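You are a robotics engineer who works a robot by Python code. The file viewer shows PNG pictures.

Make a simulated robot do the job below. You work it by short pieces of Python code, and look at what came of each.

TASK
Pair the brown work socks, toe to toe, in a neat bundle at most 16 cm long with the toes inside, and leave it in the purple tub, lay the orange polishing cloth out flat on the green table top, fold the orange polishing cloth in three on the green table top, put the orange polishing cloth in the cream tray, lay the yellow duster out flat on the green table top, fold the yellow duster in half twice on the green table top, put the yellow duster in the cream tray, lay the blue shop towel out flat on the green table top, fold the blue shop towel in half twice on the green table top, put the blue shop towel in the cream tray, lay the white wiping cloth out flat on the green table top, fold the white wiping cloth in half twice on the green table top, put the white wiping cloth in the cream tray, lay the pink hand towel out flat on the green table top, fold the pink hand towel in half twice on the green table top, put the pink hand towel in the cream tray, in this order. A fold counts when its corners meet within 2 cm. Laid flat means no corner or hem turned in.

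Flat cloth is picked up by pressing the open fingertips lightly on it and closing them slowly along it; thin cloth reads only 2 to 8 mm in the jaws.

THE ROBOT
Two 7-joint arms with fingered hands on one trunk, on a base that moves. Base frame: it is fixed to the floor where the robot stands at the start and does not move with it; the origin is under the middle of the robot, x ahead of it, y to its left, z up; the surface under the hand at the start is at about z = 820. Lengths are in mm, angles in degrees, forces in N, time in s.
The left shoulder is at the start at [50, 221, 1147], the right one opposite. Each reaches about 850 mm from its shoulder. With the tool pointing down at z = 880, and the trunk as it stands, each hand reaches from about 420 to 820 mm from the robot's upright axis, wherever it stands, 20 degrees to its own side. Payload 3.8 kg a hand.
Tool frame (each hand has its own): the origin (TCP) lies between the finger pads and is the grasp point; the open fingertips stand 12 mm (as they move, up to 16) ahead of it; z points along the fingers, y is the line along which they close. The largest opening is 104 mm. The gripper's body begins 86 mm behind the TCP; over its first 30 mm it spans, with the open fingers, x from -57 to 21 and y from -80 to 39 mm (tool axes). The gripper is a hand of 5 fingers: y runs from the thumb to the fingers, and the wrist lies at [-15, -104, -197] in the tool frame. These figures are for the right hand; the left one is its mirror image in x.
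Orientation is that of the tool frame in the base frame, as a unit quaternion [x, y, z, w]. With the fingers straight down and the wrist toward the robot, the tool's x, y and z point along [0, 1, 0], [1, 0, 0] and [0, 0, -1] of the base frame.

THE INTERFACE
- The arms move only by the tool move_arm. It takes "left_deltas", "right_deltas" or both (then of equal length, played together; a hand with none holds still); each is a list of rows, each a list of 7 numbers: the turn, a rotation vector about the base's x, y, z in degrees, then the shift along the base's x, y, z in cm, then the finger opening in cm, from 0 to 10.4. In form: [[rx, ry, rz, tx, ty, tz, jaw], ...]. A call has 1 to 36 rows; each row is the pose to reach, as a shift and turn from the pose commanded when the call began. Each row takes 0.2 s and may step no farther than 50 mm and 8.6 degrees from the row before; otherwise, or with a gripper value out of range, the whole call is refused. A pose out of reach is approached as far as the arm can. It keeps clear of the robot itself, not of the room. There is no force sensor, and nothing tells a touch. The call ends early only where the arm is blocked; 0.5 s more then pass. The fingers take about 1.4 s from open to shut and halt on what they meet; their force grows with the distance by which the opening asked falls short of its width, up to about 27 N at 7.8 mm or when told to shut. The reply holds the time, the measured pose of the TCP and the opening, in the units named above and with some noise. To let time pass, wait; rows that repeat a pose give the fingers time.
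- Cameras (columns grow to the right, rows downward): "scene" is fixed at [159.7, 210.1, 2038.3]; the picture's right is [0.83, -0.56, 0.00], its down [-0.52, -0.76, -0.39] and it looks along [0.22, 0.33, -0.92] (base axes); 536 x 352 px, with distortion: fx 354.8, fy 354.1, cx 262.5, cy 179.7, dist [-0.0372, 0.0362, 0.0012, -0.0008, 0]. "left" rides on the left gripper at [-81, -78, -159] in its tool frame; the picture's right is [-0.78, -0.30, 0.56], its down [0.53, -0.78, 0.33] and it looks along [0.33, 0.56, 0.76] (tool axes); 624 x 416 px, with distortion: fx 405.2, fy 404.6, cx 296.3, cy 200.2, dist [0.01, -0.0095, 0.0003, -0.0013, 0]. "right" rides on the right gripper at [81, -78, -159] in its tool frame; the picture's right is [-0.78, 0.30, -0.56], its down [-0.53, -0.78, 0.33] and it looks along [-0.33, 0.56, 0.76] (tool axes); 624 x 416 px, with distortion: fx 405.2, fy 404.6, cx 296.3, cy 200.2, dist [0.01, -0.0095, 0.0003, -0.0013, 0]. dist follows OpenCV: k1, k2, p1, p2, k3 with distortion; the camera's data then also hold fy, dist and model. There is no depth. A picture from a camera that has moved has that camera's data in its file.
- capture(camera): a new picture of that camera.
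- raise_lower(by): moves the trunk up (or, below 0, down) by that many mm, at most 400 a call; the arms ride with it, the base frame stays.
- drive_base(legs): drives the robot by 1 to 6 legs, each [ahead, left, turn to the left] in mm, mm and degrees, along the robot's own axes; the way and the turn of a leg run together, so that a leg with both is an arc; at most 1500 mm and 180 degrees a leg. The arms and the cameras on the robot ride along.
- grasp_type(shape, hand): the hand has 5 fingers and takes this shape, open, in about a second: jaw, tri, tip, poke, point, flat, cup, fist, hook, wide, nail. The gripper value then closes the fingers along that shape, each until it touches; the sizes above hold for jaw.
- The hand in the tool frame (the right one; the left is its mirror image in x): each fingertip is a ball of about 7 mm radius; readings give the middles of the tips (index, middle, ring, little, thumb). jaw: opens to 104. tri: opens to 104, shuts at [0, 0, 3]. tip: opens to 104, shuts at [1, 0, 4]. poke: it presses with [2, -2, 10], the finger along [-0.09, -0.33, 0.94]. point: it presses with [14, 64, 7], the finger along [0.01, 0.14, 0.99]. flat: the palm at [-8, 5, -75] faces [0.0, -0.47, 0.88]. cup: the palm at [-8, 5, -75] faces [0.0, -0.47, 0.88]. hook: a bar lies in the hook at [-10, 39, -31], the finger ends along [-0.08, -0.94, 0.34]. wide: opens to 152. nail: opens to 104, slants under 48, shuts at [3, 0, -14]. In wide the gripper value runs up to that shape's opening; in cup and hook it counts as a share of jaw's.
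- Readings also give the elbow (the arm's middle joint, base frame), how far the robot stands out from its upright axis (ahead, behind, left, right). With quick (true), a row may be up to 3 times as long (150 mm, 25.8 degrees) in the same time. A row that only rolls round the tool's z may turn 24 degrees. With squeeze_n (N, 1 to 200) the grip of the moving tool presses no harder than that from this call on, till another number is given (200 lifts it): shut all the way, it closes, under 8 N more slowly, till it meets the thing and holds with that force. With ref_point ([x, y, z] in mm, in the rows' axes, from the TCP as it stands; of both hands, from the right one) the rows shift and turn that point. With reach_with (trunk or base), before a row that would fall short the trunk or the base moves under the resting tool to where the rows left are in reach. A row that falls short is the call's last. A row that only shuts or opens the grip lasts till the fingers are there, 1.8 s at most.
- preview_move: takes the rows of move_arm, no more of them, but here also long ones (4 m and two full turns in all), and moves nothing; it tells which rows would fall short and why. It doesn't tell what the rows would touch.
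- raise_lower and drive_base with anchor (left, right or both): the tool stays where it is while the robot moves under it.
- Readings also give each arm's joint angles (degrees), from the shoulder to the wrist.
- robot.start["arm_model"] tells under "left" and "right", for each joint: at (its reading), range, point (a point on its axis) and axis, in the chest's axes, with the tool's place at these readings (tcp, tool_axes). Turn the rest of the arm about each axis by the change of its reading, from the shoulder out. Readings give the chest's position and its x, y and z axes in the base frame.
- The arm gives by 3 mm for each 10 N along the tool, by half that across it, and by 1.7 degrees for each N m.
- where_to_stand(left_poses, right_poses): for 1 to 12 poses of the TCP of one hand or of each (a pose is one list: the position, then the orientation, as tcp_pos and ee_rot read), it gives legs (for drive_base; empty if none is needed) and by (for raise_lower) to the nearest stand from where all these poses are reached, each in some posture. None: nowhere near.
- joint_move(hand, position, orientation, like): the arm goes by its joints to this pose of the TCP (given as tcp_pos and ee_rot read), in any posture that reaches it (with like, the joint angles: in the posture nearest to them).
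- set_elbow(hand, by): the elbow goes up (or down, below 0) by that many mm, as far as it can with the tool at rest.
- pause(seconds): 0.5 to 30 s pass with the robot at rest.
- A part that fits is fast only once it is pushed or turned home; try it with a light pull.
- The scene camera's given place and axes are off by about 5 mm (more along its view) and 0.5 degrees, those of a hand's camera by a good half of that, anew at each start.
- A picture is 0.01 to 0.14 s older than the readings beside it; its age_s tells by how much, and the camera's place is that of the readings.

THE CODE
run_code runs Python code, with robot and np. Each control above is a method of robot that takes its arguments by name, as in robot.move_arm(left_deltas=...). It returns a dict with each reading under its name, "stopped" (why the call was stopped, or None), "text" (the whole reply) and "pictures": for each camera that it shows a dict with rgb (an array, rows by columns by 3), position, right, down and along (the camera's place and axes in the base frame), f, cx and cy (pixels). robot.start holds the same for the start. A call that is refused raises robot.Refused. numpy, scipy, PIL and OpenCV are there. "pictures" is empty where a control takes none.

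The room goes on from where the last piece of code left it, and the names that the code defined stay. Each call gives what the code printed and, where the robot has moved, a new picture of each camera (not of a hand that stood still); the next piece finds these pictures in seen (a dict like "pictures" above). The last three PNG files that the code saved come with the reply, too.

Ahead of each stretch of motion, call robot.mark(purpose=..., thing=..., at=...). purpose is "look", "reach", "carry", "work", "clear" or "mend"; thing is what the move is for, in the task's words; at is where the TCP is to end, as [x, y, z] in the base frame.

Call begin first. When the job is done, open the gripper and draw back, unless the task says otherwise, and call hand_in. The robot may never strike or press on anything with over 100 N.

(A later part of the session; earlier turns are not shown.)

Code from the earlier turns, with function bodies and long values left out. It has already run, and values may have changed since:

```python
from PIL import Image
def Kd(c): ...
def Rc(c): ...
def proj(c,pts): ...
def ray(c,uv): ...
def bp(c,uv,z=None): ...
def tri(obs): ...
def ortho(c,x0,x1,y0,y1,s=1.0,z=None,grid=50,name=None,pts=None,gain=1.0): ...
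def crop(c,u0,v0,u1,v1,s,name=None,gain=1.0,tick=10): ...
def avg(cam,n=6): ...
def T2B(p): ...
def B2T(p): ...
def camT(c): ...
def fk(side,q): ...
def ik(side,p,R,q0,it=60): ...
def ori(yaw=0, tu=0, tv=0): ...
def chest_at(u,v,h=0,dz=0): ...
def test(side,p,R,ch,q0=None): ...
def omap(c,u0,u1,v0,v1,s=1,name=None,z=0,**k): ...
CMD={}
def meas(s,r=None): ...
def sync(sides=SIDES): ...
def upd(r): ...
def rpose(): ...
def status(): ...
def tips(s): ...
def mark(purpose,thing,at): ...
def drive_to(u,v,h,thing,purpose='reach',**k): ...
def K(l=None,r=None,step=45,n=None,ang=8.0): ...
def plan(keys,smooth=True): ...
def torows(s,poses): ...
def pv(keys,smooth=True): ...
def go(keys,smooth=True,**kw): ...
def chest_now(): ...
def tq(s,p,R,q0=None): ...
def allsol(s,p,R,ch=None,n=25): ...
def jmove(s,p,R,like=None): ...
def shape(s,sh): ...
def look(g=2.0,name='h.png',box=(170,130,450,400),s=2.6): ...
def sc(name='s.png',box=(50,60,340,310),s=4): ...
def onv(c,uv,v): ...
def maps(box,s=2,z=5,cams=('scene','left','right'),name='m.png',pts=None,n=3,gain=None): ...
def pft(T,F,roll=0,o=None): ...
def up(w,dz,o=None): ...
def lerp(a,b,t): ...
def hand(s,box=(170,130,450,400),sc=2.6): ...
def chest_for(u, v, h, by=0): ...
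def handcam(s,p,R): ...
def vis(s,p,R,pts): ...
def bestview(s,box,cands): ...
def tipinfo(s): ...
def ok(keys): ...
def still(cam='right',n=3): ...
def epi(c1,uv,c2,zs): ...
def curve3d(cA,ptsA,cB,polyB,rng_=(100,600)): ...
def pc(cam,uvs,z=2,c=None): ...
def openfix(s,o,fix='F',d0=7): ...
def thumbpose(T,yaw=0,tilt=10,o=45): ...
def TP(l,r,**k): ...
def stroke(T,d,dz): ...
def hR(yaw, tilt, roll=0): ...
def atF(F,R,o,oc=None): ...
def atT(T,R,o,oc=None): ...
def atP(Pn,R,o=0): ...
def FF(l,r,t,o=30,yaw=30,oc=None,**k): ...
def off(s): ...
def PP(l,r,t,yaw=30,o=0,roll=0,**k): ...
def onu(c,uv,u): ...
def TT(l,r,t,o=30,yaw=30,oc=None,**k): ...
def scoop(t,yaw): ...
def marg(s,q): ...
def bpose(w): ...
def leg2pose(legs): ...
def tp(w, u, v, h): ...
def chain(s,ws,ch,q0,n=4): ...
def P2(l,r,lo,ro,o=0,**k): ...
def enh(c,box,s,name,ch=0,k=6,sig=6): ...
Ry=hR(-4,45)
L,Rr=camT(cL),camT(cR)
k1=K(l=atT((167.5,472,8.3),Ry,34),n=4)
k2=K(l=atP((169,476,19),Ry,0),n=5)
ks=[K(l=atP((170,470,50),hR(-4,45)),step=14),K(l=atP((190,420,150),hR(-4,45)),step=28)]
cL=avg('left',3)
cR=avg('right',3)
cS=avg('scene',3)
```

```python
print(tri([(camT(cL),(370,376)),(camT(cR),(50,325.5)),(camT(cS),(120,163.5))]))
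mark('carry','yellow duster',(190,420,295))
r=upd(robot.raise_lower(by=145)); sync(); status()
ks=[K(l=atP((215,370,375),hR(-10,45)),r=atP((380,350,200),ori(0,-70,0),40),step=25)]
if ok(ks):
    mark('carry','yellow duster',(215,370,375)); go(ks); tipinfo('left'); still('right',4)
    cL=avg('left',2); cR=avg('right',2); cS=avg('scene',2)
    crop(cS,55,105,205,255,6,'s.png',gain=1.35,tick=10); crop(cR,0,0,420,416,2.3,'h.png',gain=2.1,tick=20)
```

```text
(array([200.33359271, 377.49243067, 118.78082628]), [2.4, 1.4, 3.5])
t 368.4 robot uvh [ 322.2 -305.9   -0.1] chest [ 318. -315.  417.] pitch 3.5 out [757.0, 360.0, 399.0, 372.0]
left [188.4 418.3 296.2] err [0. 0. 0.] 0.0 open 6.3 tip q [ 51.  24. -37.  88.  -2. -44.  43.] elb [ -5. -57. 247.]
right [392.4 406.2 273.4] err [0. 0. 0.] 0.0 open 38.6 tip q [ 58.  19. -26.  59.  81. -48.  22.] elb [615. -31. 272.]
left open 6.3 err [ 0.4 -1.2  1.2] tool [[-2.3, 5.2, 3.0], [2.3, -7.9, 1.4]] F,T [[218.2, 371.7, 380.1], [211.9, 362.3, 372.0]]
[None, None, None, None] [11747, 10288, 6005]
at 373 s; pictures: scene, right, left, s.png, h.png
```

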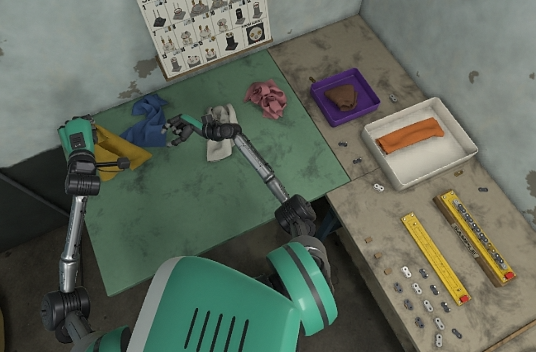

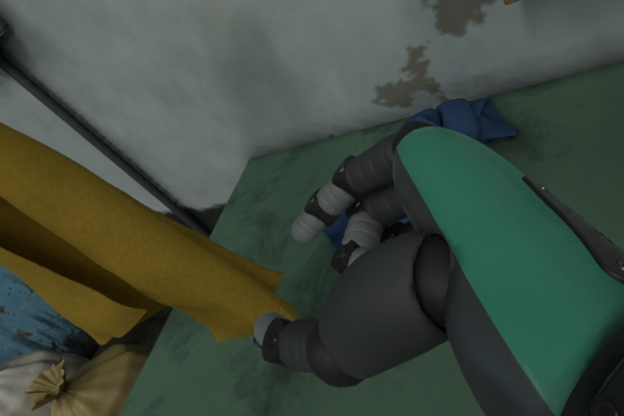

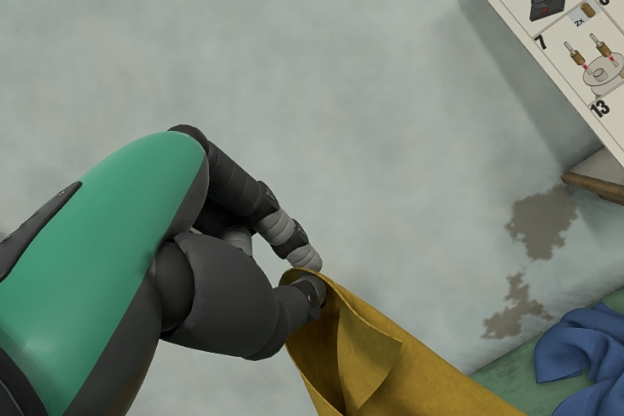

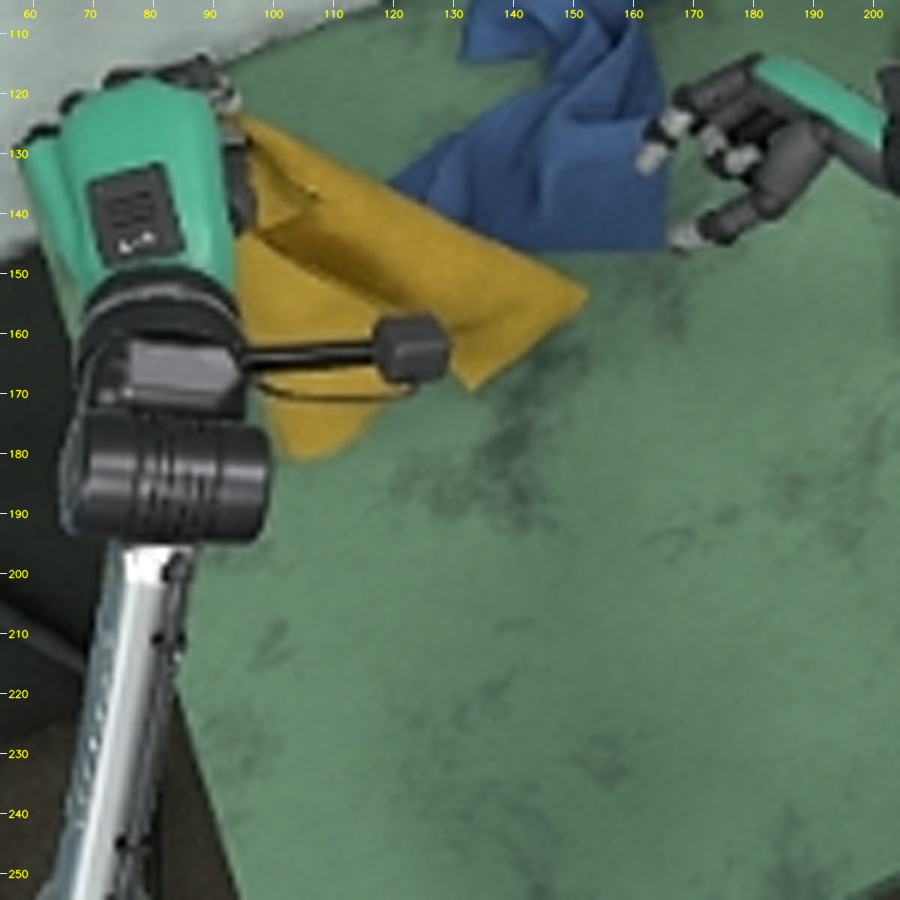

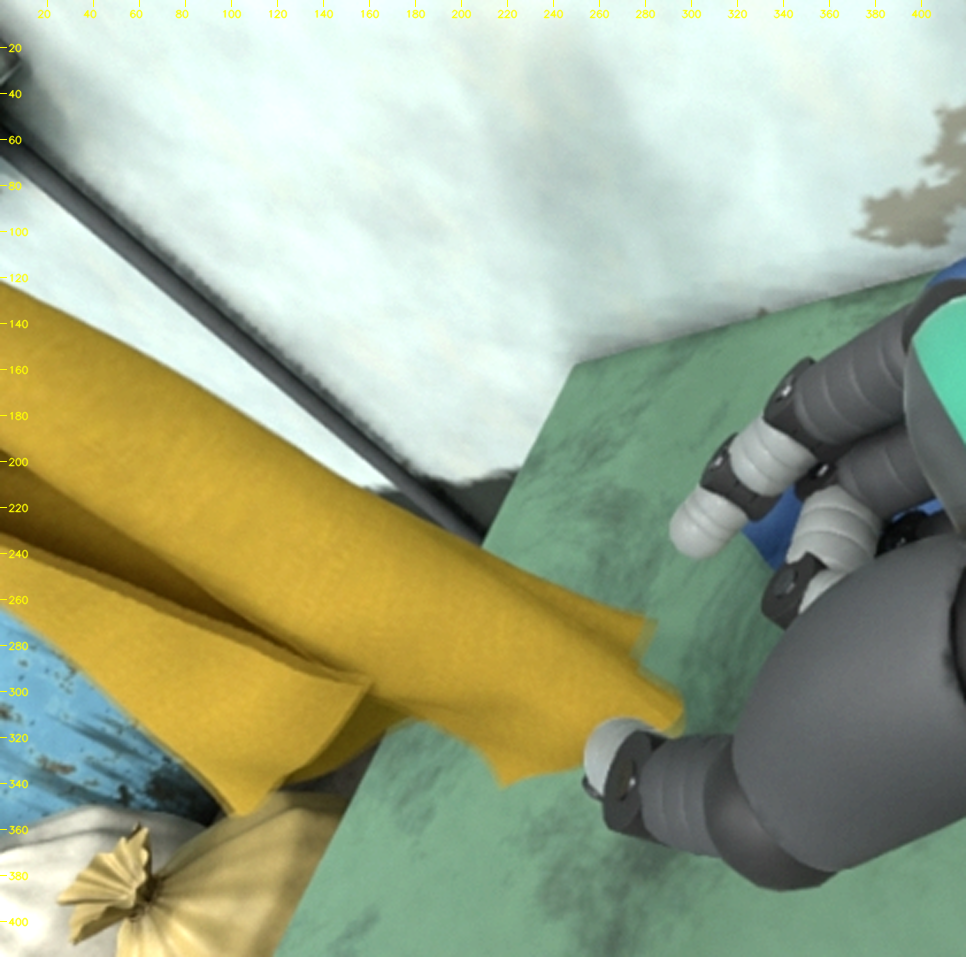

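```python
still('right',5)
cL=avg('left',2); cR=avg('right',2); cS=avg('scene',3)
crop(cS,75,105,175,195,10,'s.png',gain=1.35,tick=10); crop(cR,0,100,340,380,2.8,'h.png',gain=2.1,tick=20); crop(cL,260,240,520,416,3.6,'h2.png',gain=1.7,tick=20);
```

```text
[None, None, None, None, None] [0, 0, 0, 0]
at 376 s; pictures: s.png, h.png, h2.png
```

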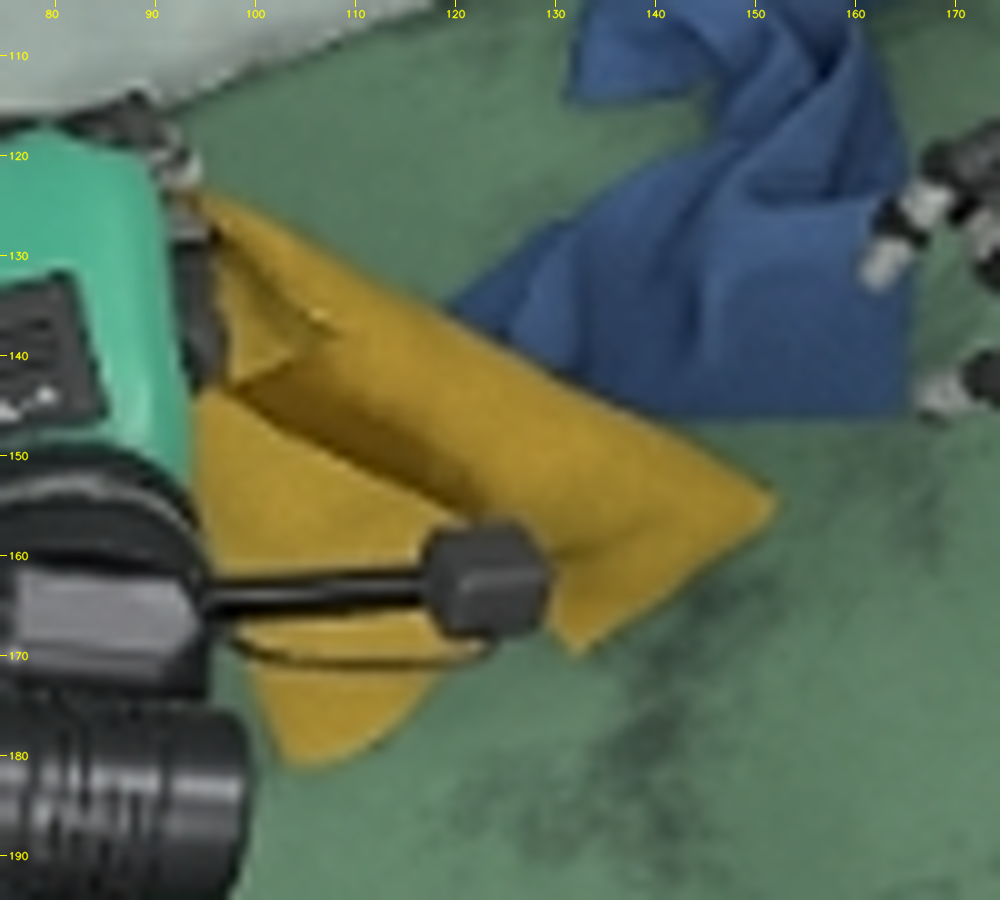

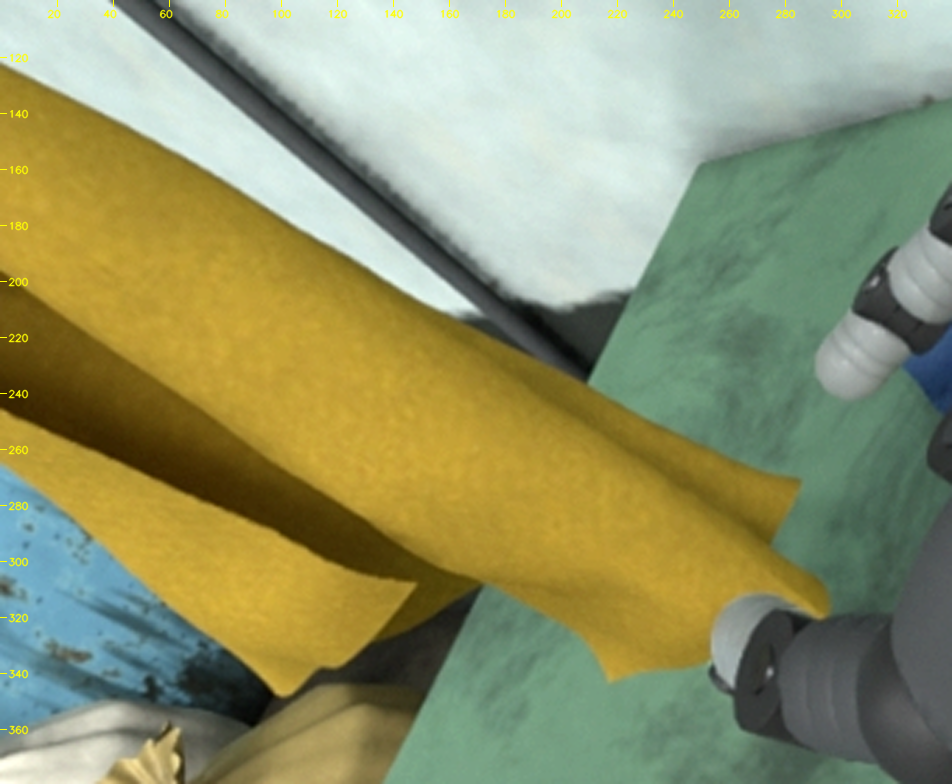

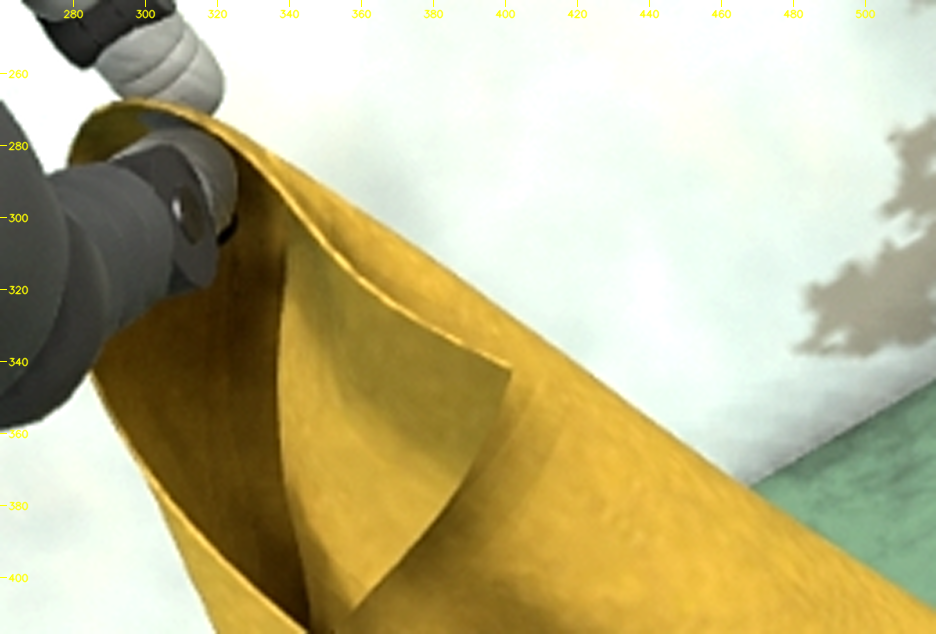

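```python
L,Rr,S=camT(cL),camT(cR),camT(cS)
print('A',tri([(L,(401.5,342)),(S,(108.5,137.5))]))
print('D',tri([(Rr,(217,342)),(S,(132.5,170))]))
print('fold',tri([(Rr,(296,317)),(S,(152,155))]))
print('Bfold',tri([(Rr,(101,348)),(S,(105,181))]))
print(epi(cR,(148,307.5),cS,[120,150,180,210]))
print(epi(cL,(360,405),cS,[290,300,310,320,330]))
print(epi(cL,(362,317),cS,[340,350,360,370]))
crop(cS,88,115,128,155,22,'s.png',gain=1.6,tick=5);
```

```text
A (array([238.5404427, 336.2893171, 340.0423596]), [0.6, 0.6])
D (array([229.70290911, 348.97532621, 100.51090623]), [0.0, 0.0])
fold (array([310.64021035, 371.1825789 , 107.39968295]), [0.7, 0.7])
Bfold (array([143.95916644, 319.79230343, 147.48389812]), [3.0, 3.0])
[[137.  368.  120.  103.  174.1]
 [188.  354.  150.  115.1 167.5]
 [239.  341.  180.  127.8 160.7]
 [290.  328.  210.  141.1 153.6]]
[[190.  385.  290.   95.  139.5]
 [195.  371.  300.   96.5 140.7]
 [200.  357.  310.   98.1 141.9]
 [206.  344.  320.   99.7 143.2]
 [211.  330.  330.  101.4 144.6]]
[[224.  372.  340.  100.5 129.6]
 [229.  353.  350.  102.4 132.5]
 [233.  333.  360.  104.4 135.5]
 [238.  313.  370.  106.5 138.5]]
at 376 s; pictures: s.png
```

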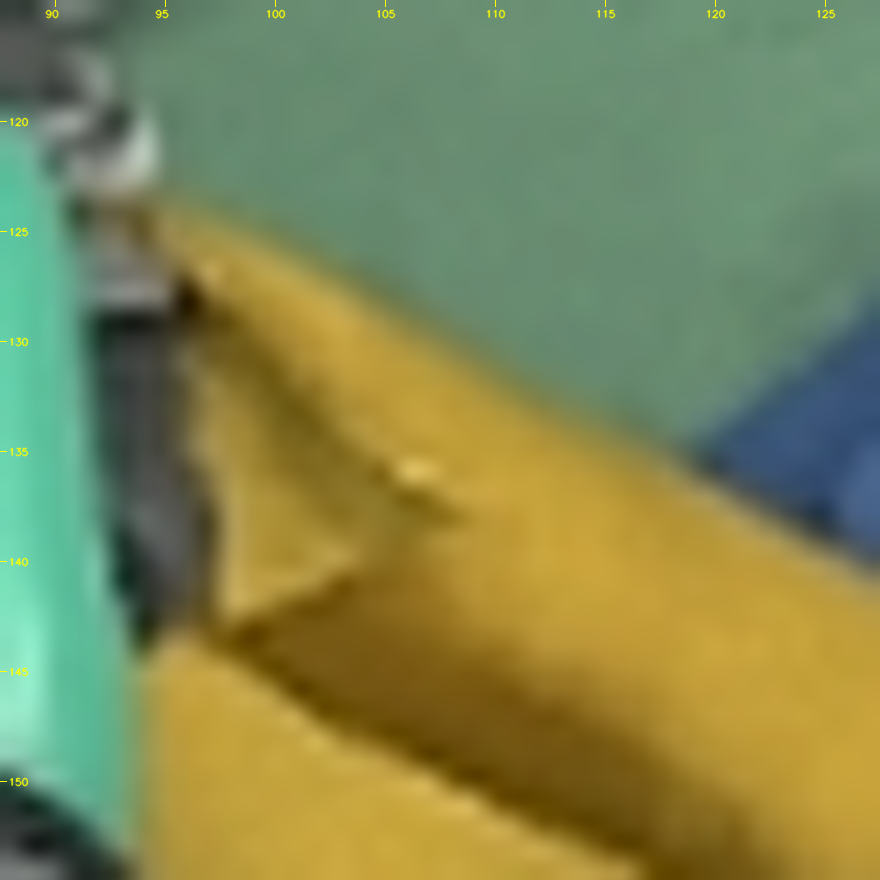

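```python
def zy(z,y):
    z=np.array(z,float);z/=np.linalg.norm(z);y=np.array(y,float);y=y-z*(y@z);y/=np.linalg.norm(y)
    return np.c_[np.cross(y,z),y,z]
def segd(a,b,c,d):
    t=np.linspace(0,1,15)[:,None]; A=a+(b-a)*t; B=c+(d-c)*t
    return np.linalg.norm(A[:,None]-B[None],axis=2).min()
def caps(s,p,R):
    g=1 if s=='right' else -1; f=lambda x,y,z:np.array(p)+R@np.array([g*x,y,z])
    return {'palm':(f(-17,10,-65),f(-15,-50,-125),42),'wrist':(f(-15,-50,-125),f(-15,-104,-197),42),'thumb':(f(0,-15,-5),f(0,-45,-75),20),'cam':(f(81,-78,-159),f(87,-88,-172),24),'stalk':(f(-15,-90,-175),f(81,-78,-159),12)}
def gap(l,r):
    A=caps('left',l[0],l[1]);B=caps('right',r[0],r[1])
    return sorted([(round(segd(a[0],a[1],b[0],b[1])-a[2]-b[2]),i,j) for i,a in A.items() for j,b in B.items()])[:3]
RA=zy((-.96,.25,-.12),(.3,.86,-.4)); PA=np.array([229,345,337.])
print(gap(CMD['left'],atP(PA,RA)),tq('right',*atP(PA,RA)[:2]))
ks=[K(r=atP(PA-RA[:,2]*110+[0,0,-45],zy((-.96,.15,-.2),(.2,.93,-.25)),30),step=30),K(r=atP(PA-RA[:,2]*42,RA,26),step=18)]
if ok(ks+[K(r=atP(PA,RA,26))]):
    mark('reach','yellow duster',PA); go(ks,squeeze_n=200); tipinfo('right')
    cL=avg('left',2); cR=avg('right',2)
    Image.fromarray(np.hstack([crop(cL,270,220,540,416,3,gain=1.7,tick=20),crop(cR,130,170,400,366,3,gain=2.1,tick=20)])).save('h.png')
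```

```text
[(0, 'thumb', 'thumb'), (34, 'palm', 'thumb'), (37, 'thumb', 'palm')] (array([ 52.,   9., -34.,  86.,  36., -51., 105.]), np.float64(0.0), np.float64(0.0), array([566., -39., 240.]))
right open 25.4 err [ 0.2 -0.1  2.9] tool [[-0.4, 20.3, 4.2], [-0.2, -20.8, 2.5]] F,T [[274.4, 352.1, 336.3], [264.6, 316.0, 353.4]]
at 379 s; pictures: scene, right, h.png
```

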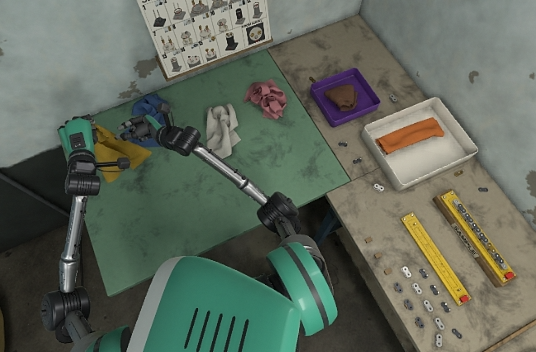

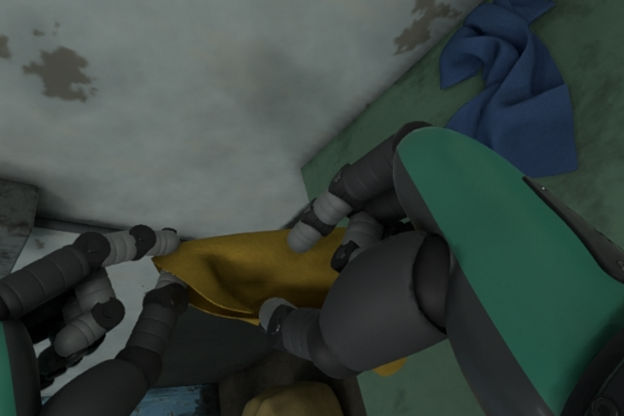

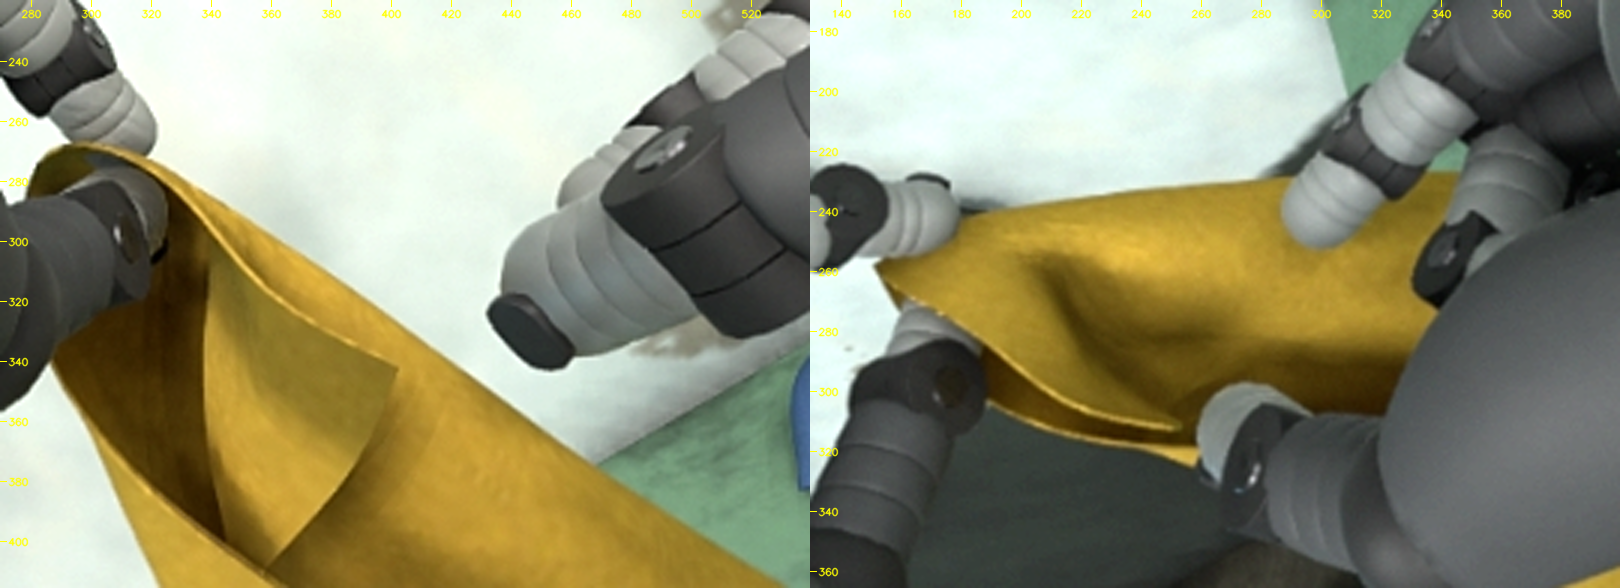

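```python
L,Rr=camT(cL),camT(cR)
A,e=tri([(L,(401.5,342)),(Rr,(252,312))]); print(A.round(1),e)
for uv in [(380,329),(362,317),(345,298)]: print(uv,epi(cL,uv,cR,[342,348,354,360,366]).tolist())
for uv in [(390,368),(375,390)]: print(uv,epi(cL,uv,cR,[315,321,327,333]).tolist())
print('right thumb seen',tri([(L,(462,310)),(Rr,(274,314))]),tips('right')[4].round(1))
```

```text
[240.9 327.  345.9] [0.0, 0.0]
(380, 329) [[233.0, 350.0, 342.0, 242.9, 278.0], [235.0, 339.0, 348.0, 238.6, 293.5], [237.0, 329.0, 354.0, 233.8, 310.7], [239.0, 318.0, 360.0, 228.5, 329.8], [241.0, 308.0, 366.0, 222.5, 351.1]]
(362, 317) [[225.0, 368.0, 342.0, 231.8, 254.8], [228.0, 356.0, 348.0, 227.9, 269.9], [231.0, 345.0, 354.0, 223.6, 286.6], [233.0, 333.0, 360.0, 218.8, 305.1], [236.0, 321.0, 366.0, 213.4, 325.9]]
(345, 298) [[218.0, 398.0, 342.0, 219.5, 219.4], [221.0, 384.0, 348.0, 216.1, 233.9], [224.0, 370.0, 354.0, 212.4, 250.0], [227.0, 357.0, 360.0, 208.1, 267.9], [230.0, 343.0, 366.0, 203.4, 288.1]]
(390, 368) [[222.0, 362.0, 315.0, 266.9, 270.6], [224.0, 354.0, 321.0, 263.6, 281.2], [227.0, 345.0, 327.0, 260.1, 292.8], [229.0, 336.0, 333.0, 256.3, 305.3]]
(375, 390) [[212.0, 354.0, 315.0, 259.8, 289.4], [215.0, 346.0, 321.0, 256.7, 299.8], [217.0, 337.0, 327.0, 253.3, 311.0], [220.0, 329.0, 333.0, 249.6, 323.2]]
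right thumb seen (array([265.94141042, 315.80971492, 352.13687095]), [0.8, 0.8]) [264.6 316.  353.4]
at 379 s; pictures: none, as the robot has not moved
```

```python
PA=np.array([229.5,333,343.5])
go([K(r=atP(PA-RA[:,2]*22,RA,22),n=2),K(r=atP(PA,RA,22),n=3)])
w=atP(PA,RA,0); go([K(r=w,n=1),K(r=w,n=2)],squeeze_n=8); tipinfo('right')
cL=avg('left',2); cR=avg('right',2)
Image.fromarray(np.hstack([crop(cL,270,220,540,416,3,gain=1.7,tick=20),crop(cR,130,170,400,366,3,gain=2.1,tick=20)])).save('h.png')
```

```text
right open 0.2 err [-0.7 -1.8  1.4] tool [[2.4, 2.6, 3.7], [0.5, -4.8, 3.3]] F,T [[229.2, 334.6, 346.0], [227.5, 327.2, 347.3]]
at 383 s; pictures: scene, right, h.png
```

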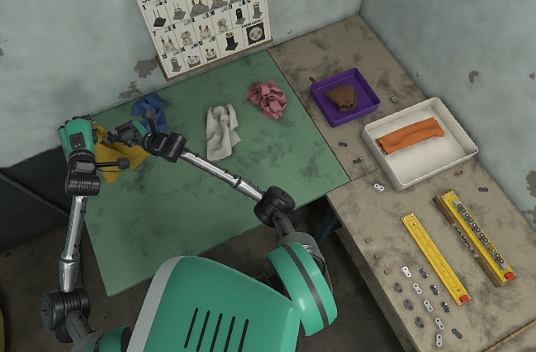

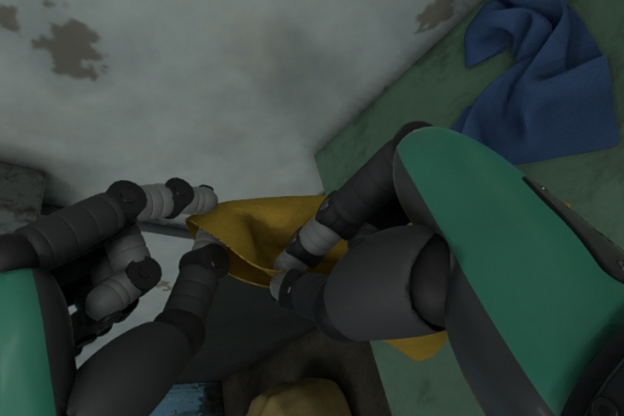

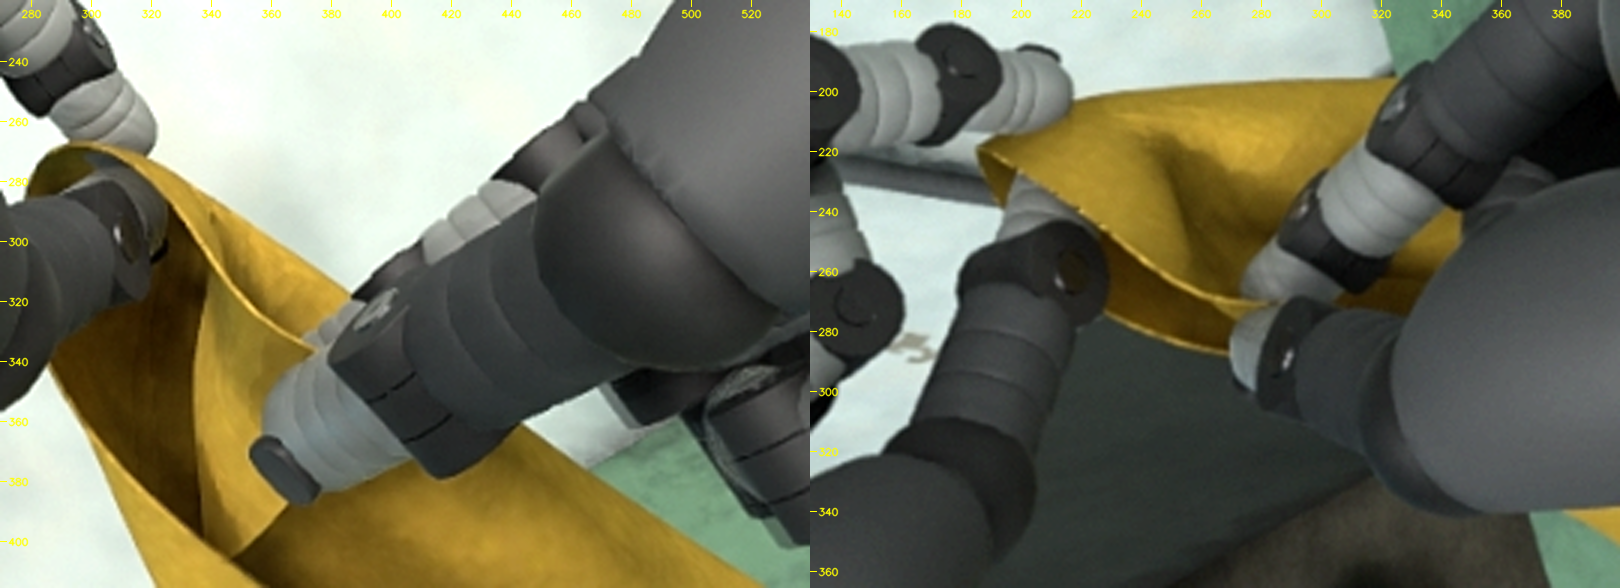

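```python
mark('carry','yellow duster',(254,348,362))
go([K(r=atP((254,348,360),zy((-.96,.2,-.2),(.22,.92,-.25))),n=4)]); tipinfo('right')
cL=avg('left',1); cR=avg('right',1)
Image.fromarray(np.hstack([crop(cL,270,220,540,416,3,gain=1.7,tick=20),crop(cR,130,170,400,366,3,gain=2.1,tick=20)])).save('h.png')
```

```text
right open 0.2 err [0.8 0.4 2. ] tool [[2.4, 2.6, 3.7], [-1.4, -5.4, 2.1]] F,T [[254.8, 351.6, 363.6], [254.9, 342.7, 362.3]]
at 385 s; pictures: scene, right, h.png
```

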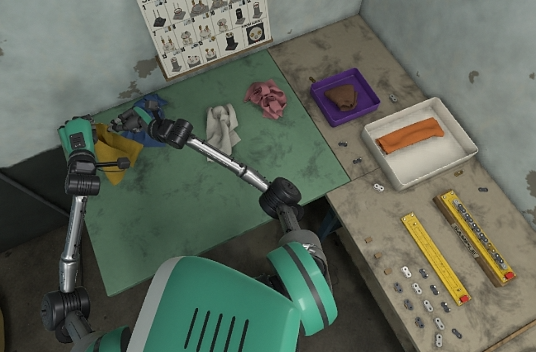

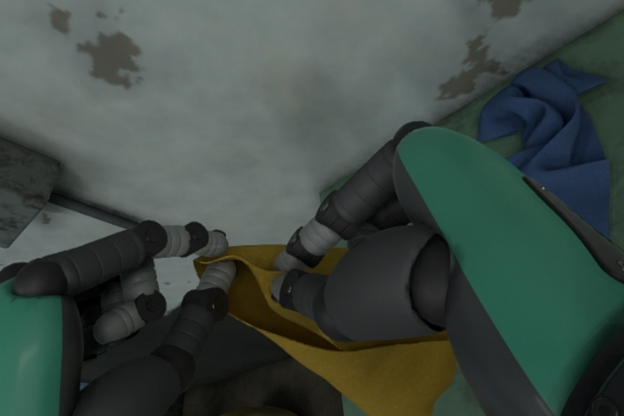

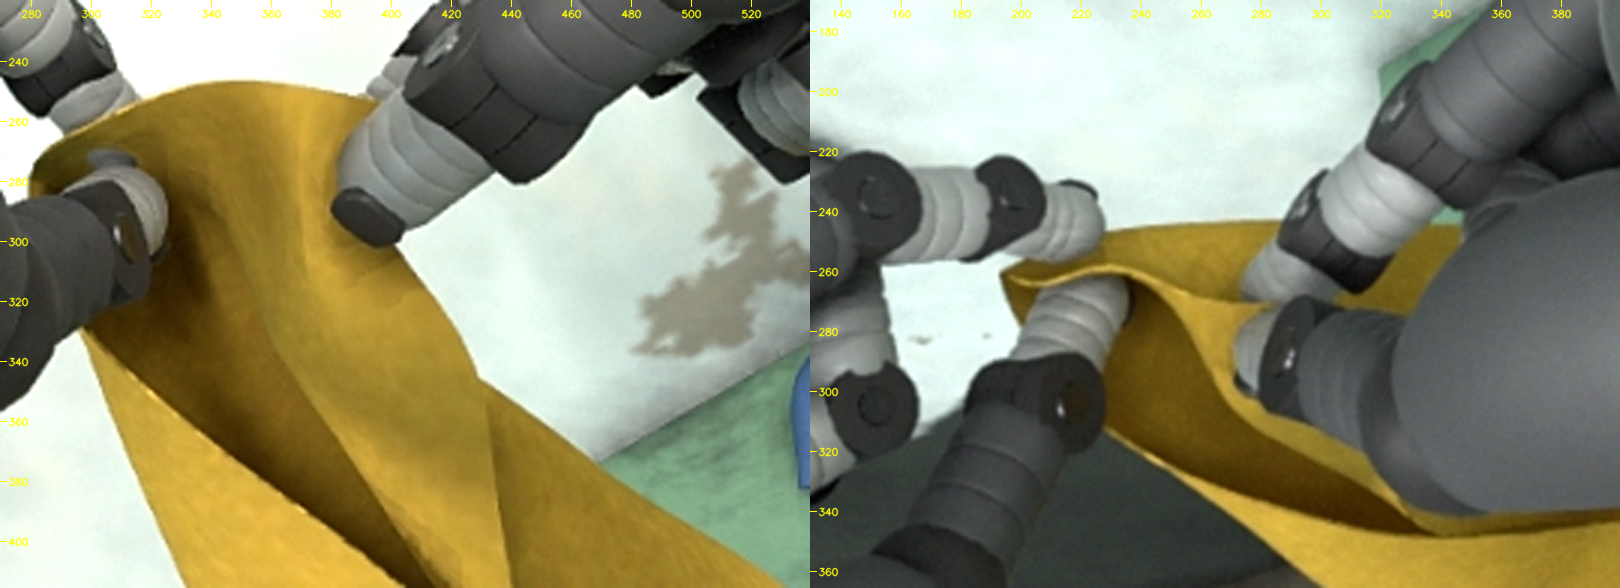

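```python
k1=K(l=atP((212,364,376),hR(-10,45),30),r=CMD['right'],n=2)
k2=K(l=atP((190,315,385),hR(-12,45),36),r=atP((285,350,372),zy((-.92,.2,-.33),(.2,.95,-.1))),n=4)
k3=K(l=atP((160,310,300),ori(0,35,25),36),r=atP((345,345,395),ori(0,-55,18)),step=25)
k4=K(l=atP((205,325,200),ori(0,70,0),36),r=atP((375,340,400),ori(0,-45,20)),step=25)
if ok([k1,k2,k3,k4]):
    mark('clear','yellow duster',(190,315,385)); go([k1,k2],squeeze_n=8)
    mark('reach','yellow duster',(205,325,200)); go([k3,k4]); status(); still('left',6)
    cL=avg('left',2); cS=avg('scene',3)
    crop(cS,95,75,235,215,7,'s.png',gain=1.35,tick=10); crop(cL,200,0,624,416,2.3,'h.png',gain=1.7,tick=20)
```

```text
t 394.9 robot uvh [ 322.2 -305.9   -0.1] chest [ 317. -315.  415.] pitch 3.5 out [677.0, 360.0, 403.0, 456.0]
left [202.2 323.8 202. ] err [ 0.4 -1.2  0.8] 0.5 open 35.9 tip q [ 37.  25. -16.  76.  86. -52.  20.] elb [ -18. -104.  207.]
right [378.1 339.2 405.2] err [0.8 0.3 3. ] 0.5 open 0.2 tip q [ 69.  36. -43.  95.  52. -54.  63.] elb [695. -40. 329.]
[None, None, None, None, None, None] [15694, 119407, 11992, 12669, 8726]
at 398 s; pictures: scene, right, left, s.png, h.png
```

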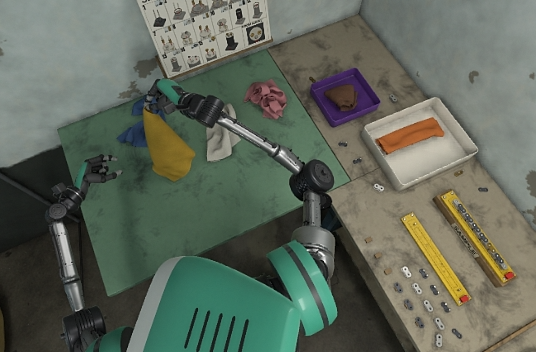

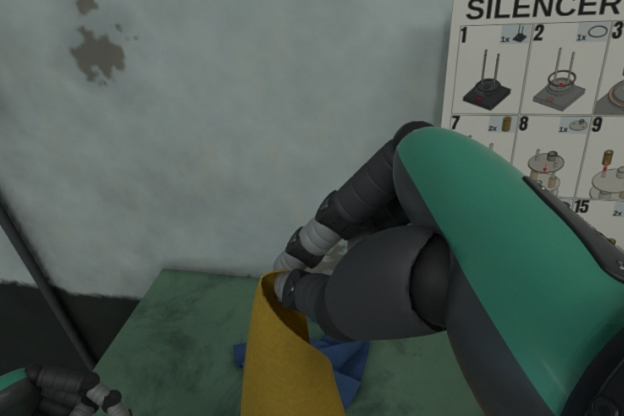

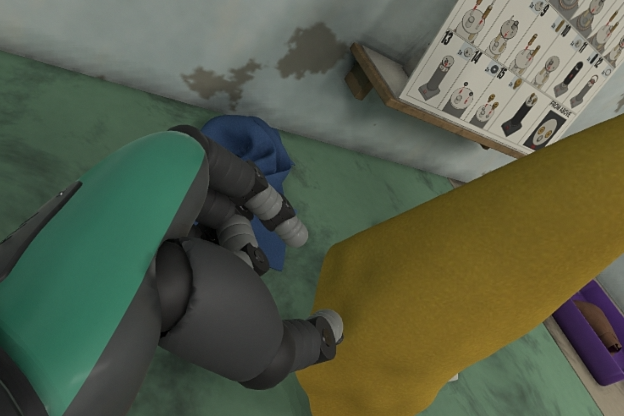

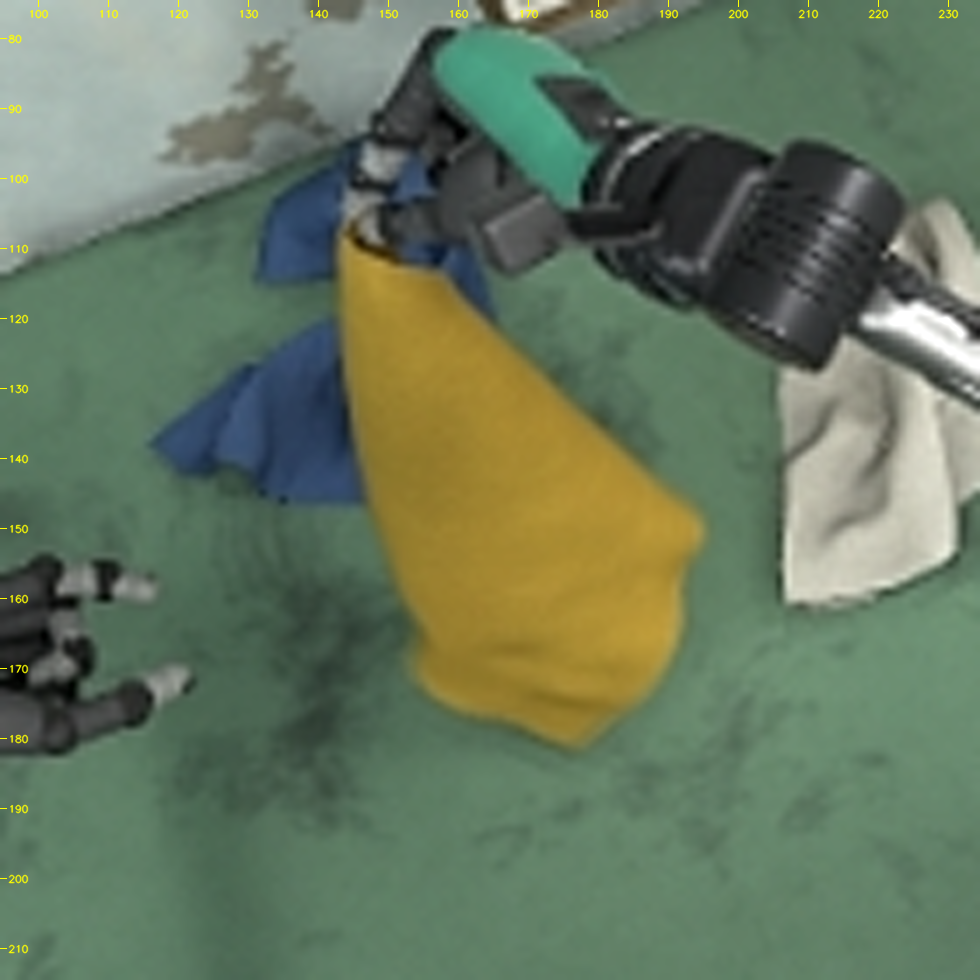

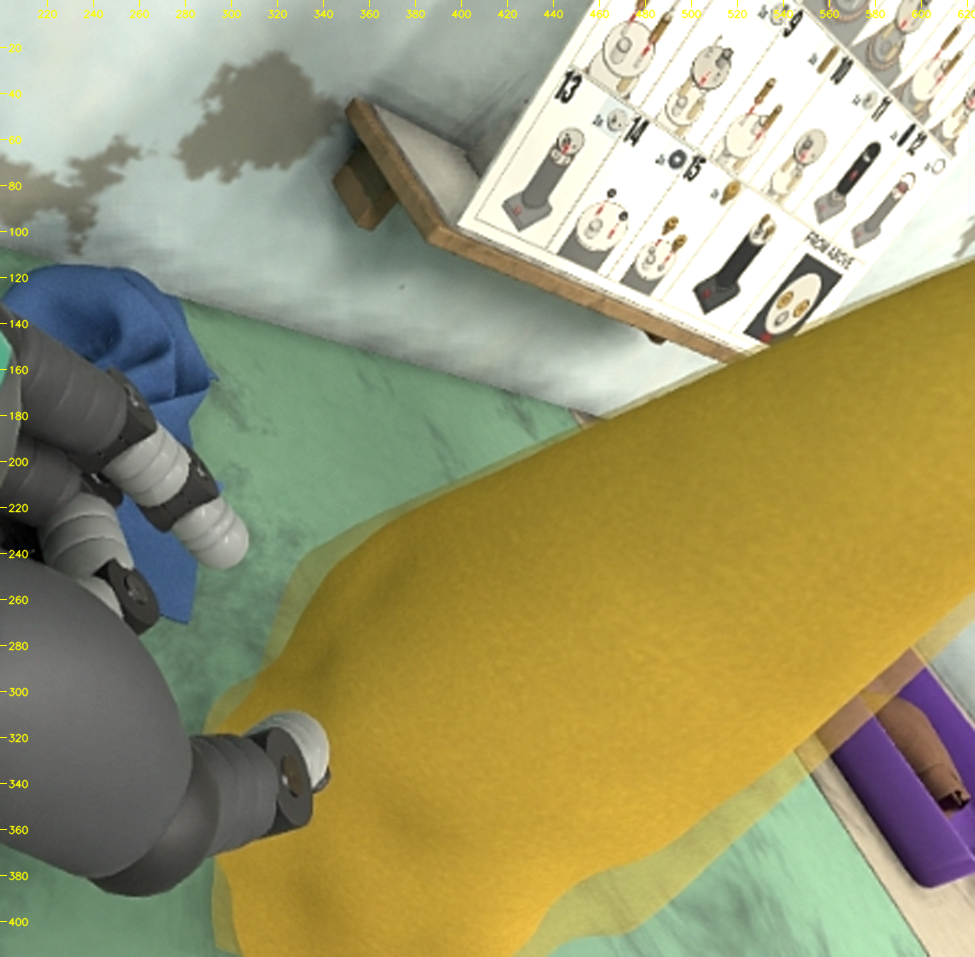

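```python
still('left',6)
cL=avg('left',2); cS=avg('scene',4); cR=avg('right',2)
crop(cS,125,85,225,195,9,'s.png',gain=1.35,tick=10)
Image.fromarray(np.hstack([crop(cL,260,150,624,416,2.2,gain=1.7,tick=20),crop(cR,150,150,450,416,2.2,gain=2.1,tick=20)])).save('h.png')
```

```text
[None, None, None, None, None, None] [15830, 0, 125368, 0, 43676]
at 402 s; pictures: s.png, h.png
```

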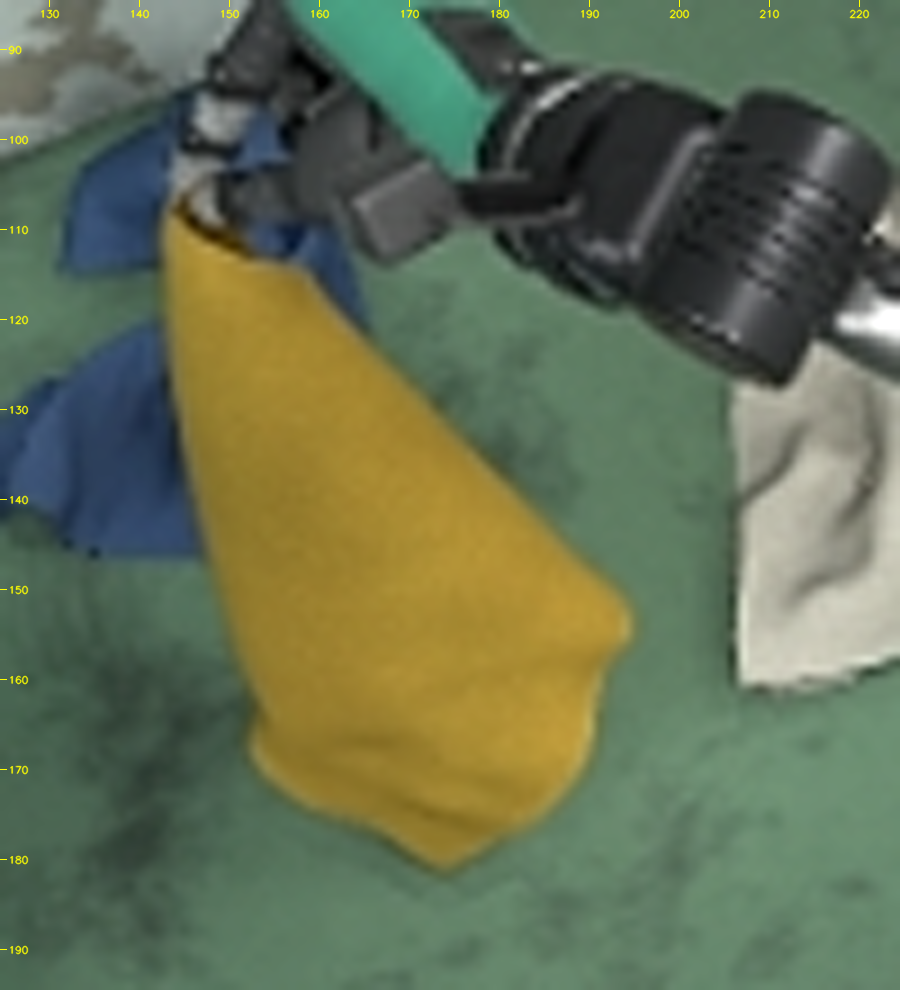

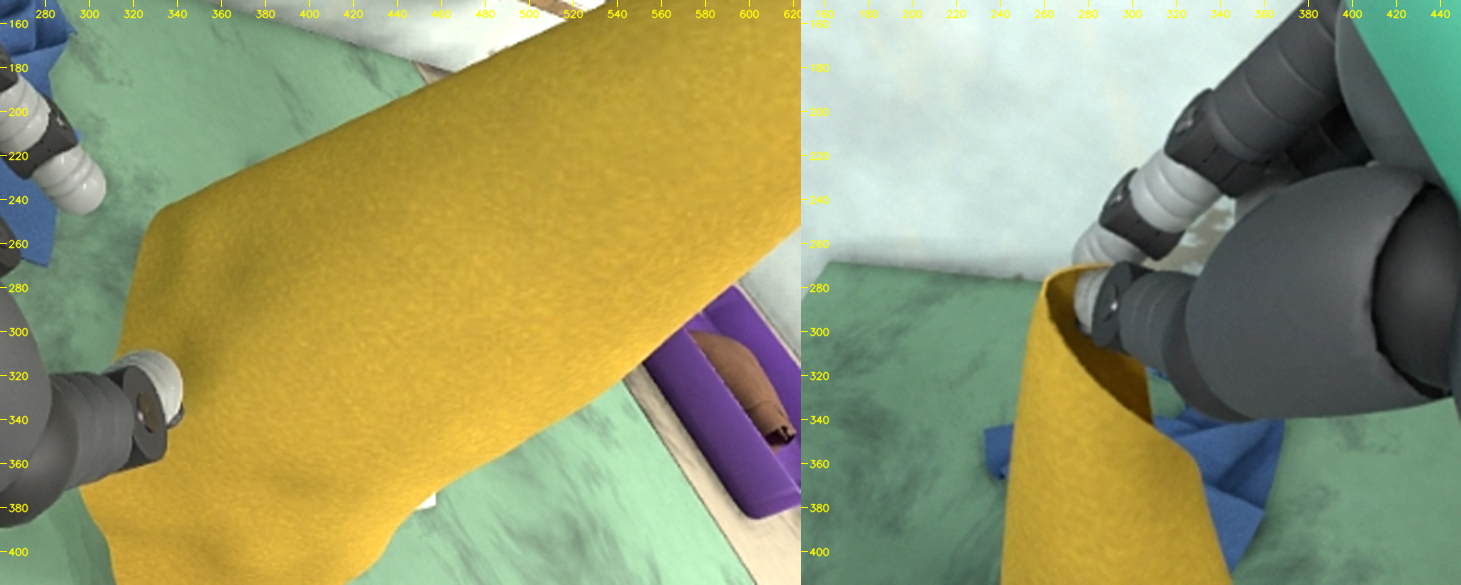

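```python
Rn=ori(85,-18,-10)
ks=[K(r=atP((385,275,405),Rn),l=atP((200,310,190),ori(0,70,0),36),ang=6.5)]
print(tq('right',*ks[0]['right'][:2]))
if ok(ks):
    mark('work','yellow duster',(385,275,405)); go(ks); status(); still('left',8)
    cL=avg('left',1); cS=avg('scene',2)
    crop(cS,115,85,245,215,7,'s.png',gain=1.35,tick=10); crop(cL,200,100,624,416,2.3,'h.png',gain=1.7,tick=20)
```

```text
(array([ 94.,  16., -48.,  38., 110., -97., -50.]), np.float64(0.0), np.float64(0.0), array([599.,  11., 436.]))
t 405.0 robot uvh [ 322.2 -305.9   -0.1] chest [ 316. -315.  415.] pitch 3.5 out [665.0, 360.0, 410.0, 350.0]
left [196.8 309.3 193.7] err [-0.  -0.7  2.5] 0.5 open 35.9 tip q [ 34.  26. -15.  79.  87. -52.  20.] elb [ -26. -118.  196.]
right [385.5 275.  409.8] err [-0.5 -0.5  1.6] 0.3 open 0.2 tip q [ 92.  15. -40.  39. 102. -99. -49.] elb [593.  10. 426.]
[None, None, None, None, None, None, None, None] [1858, 1790, 1532, 1483, 1099, 583, 908]
at 408 s; pictures: scene, right, left, s.png, h.png
```

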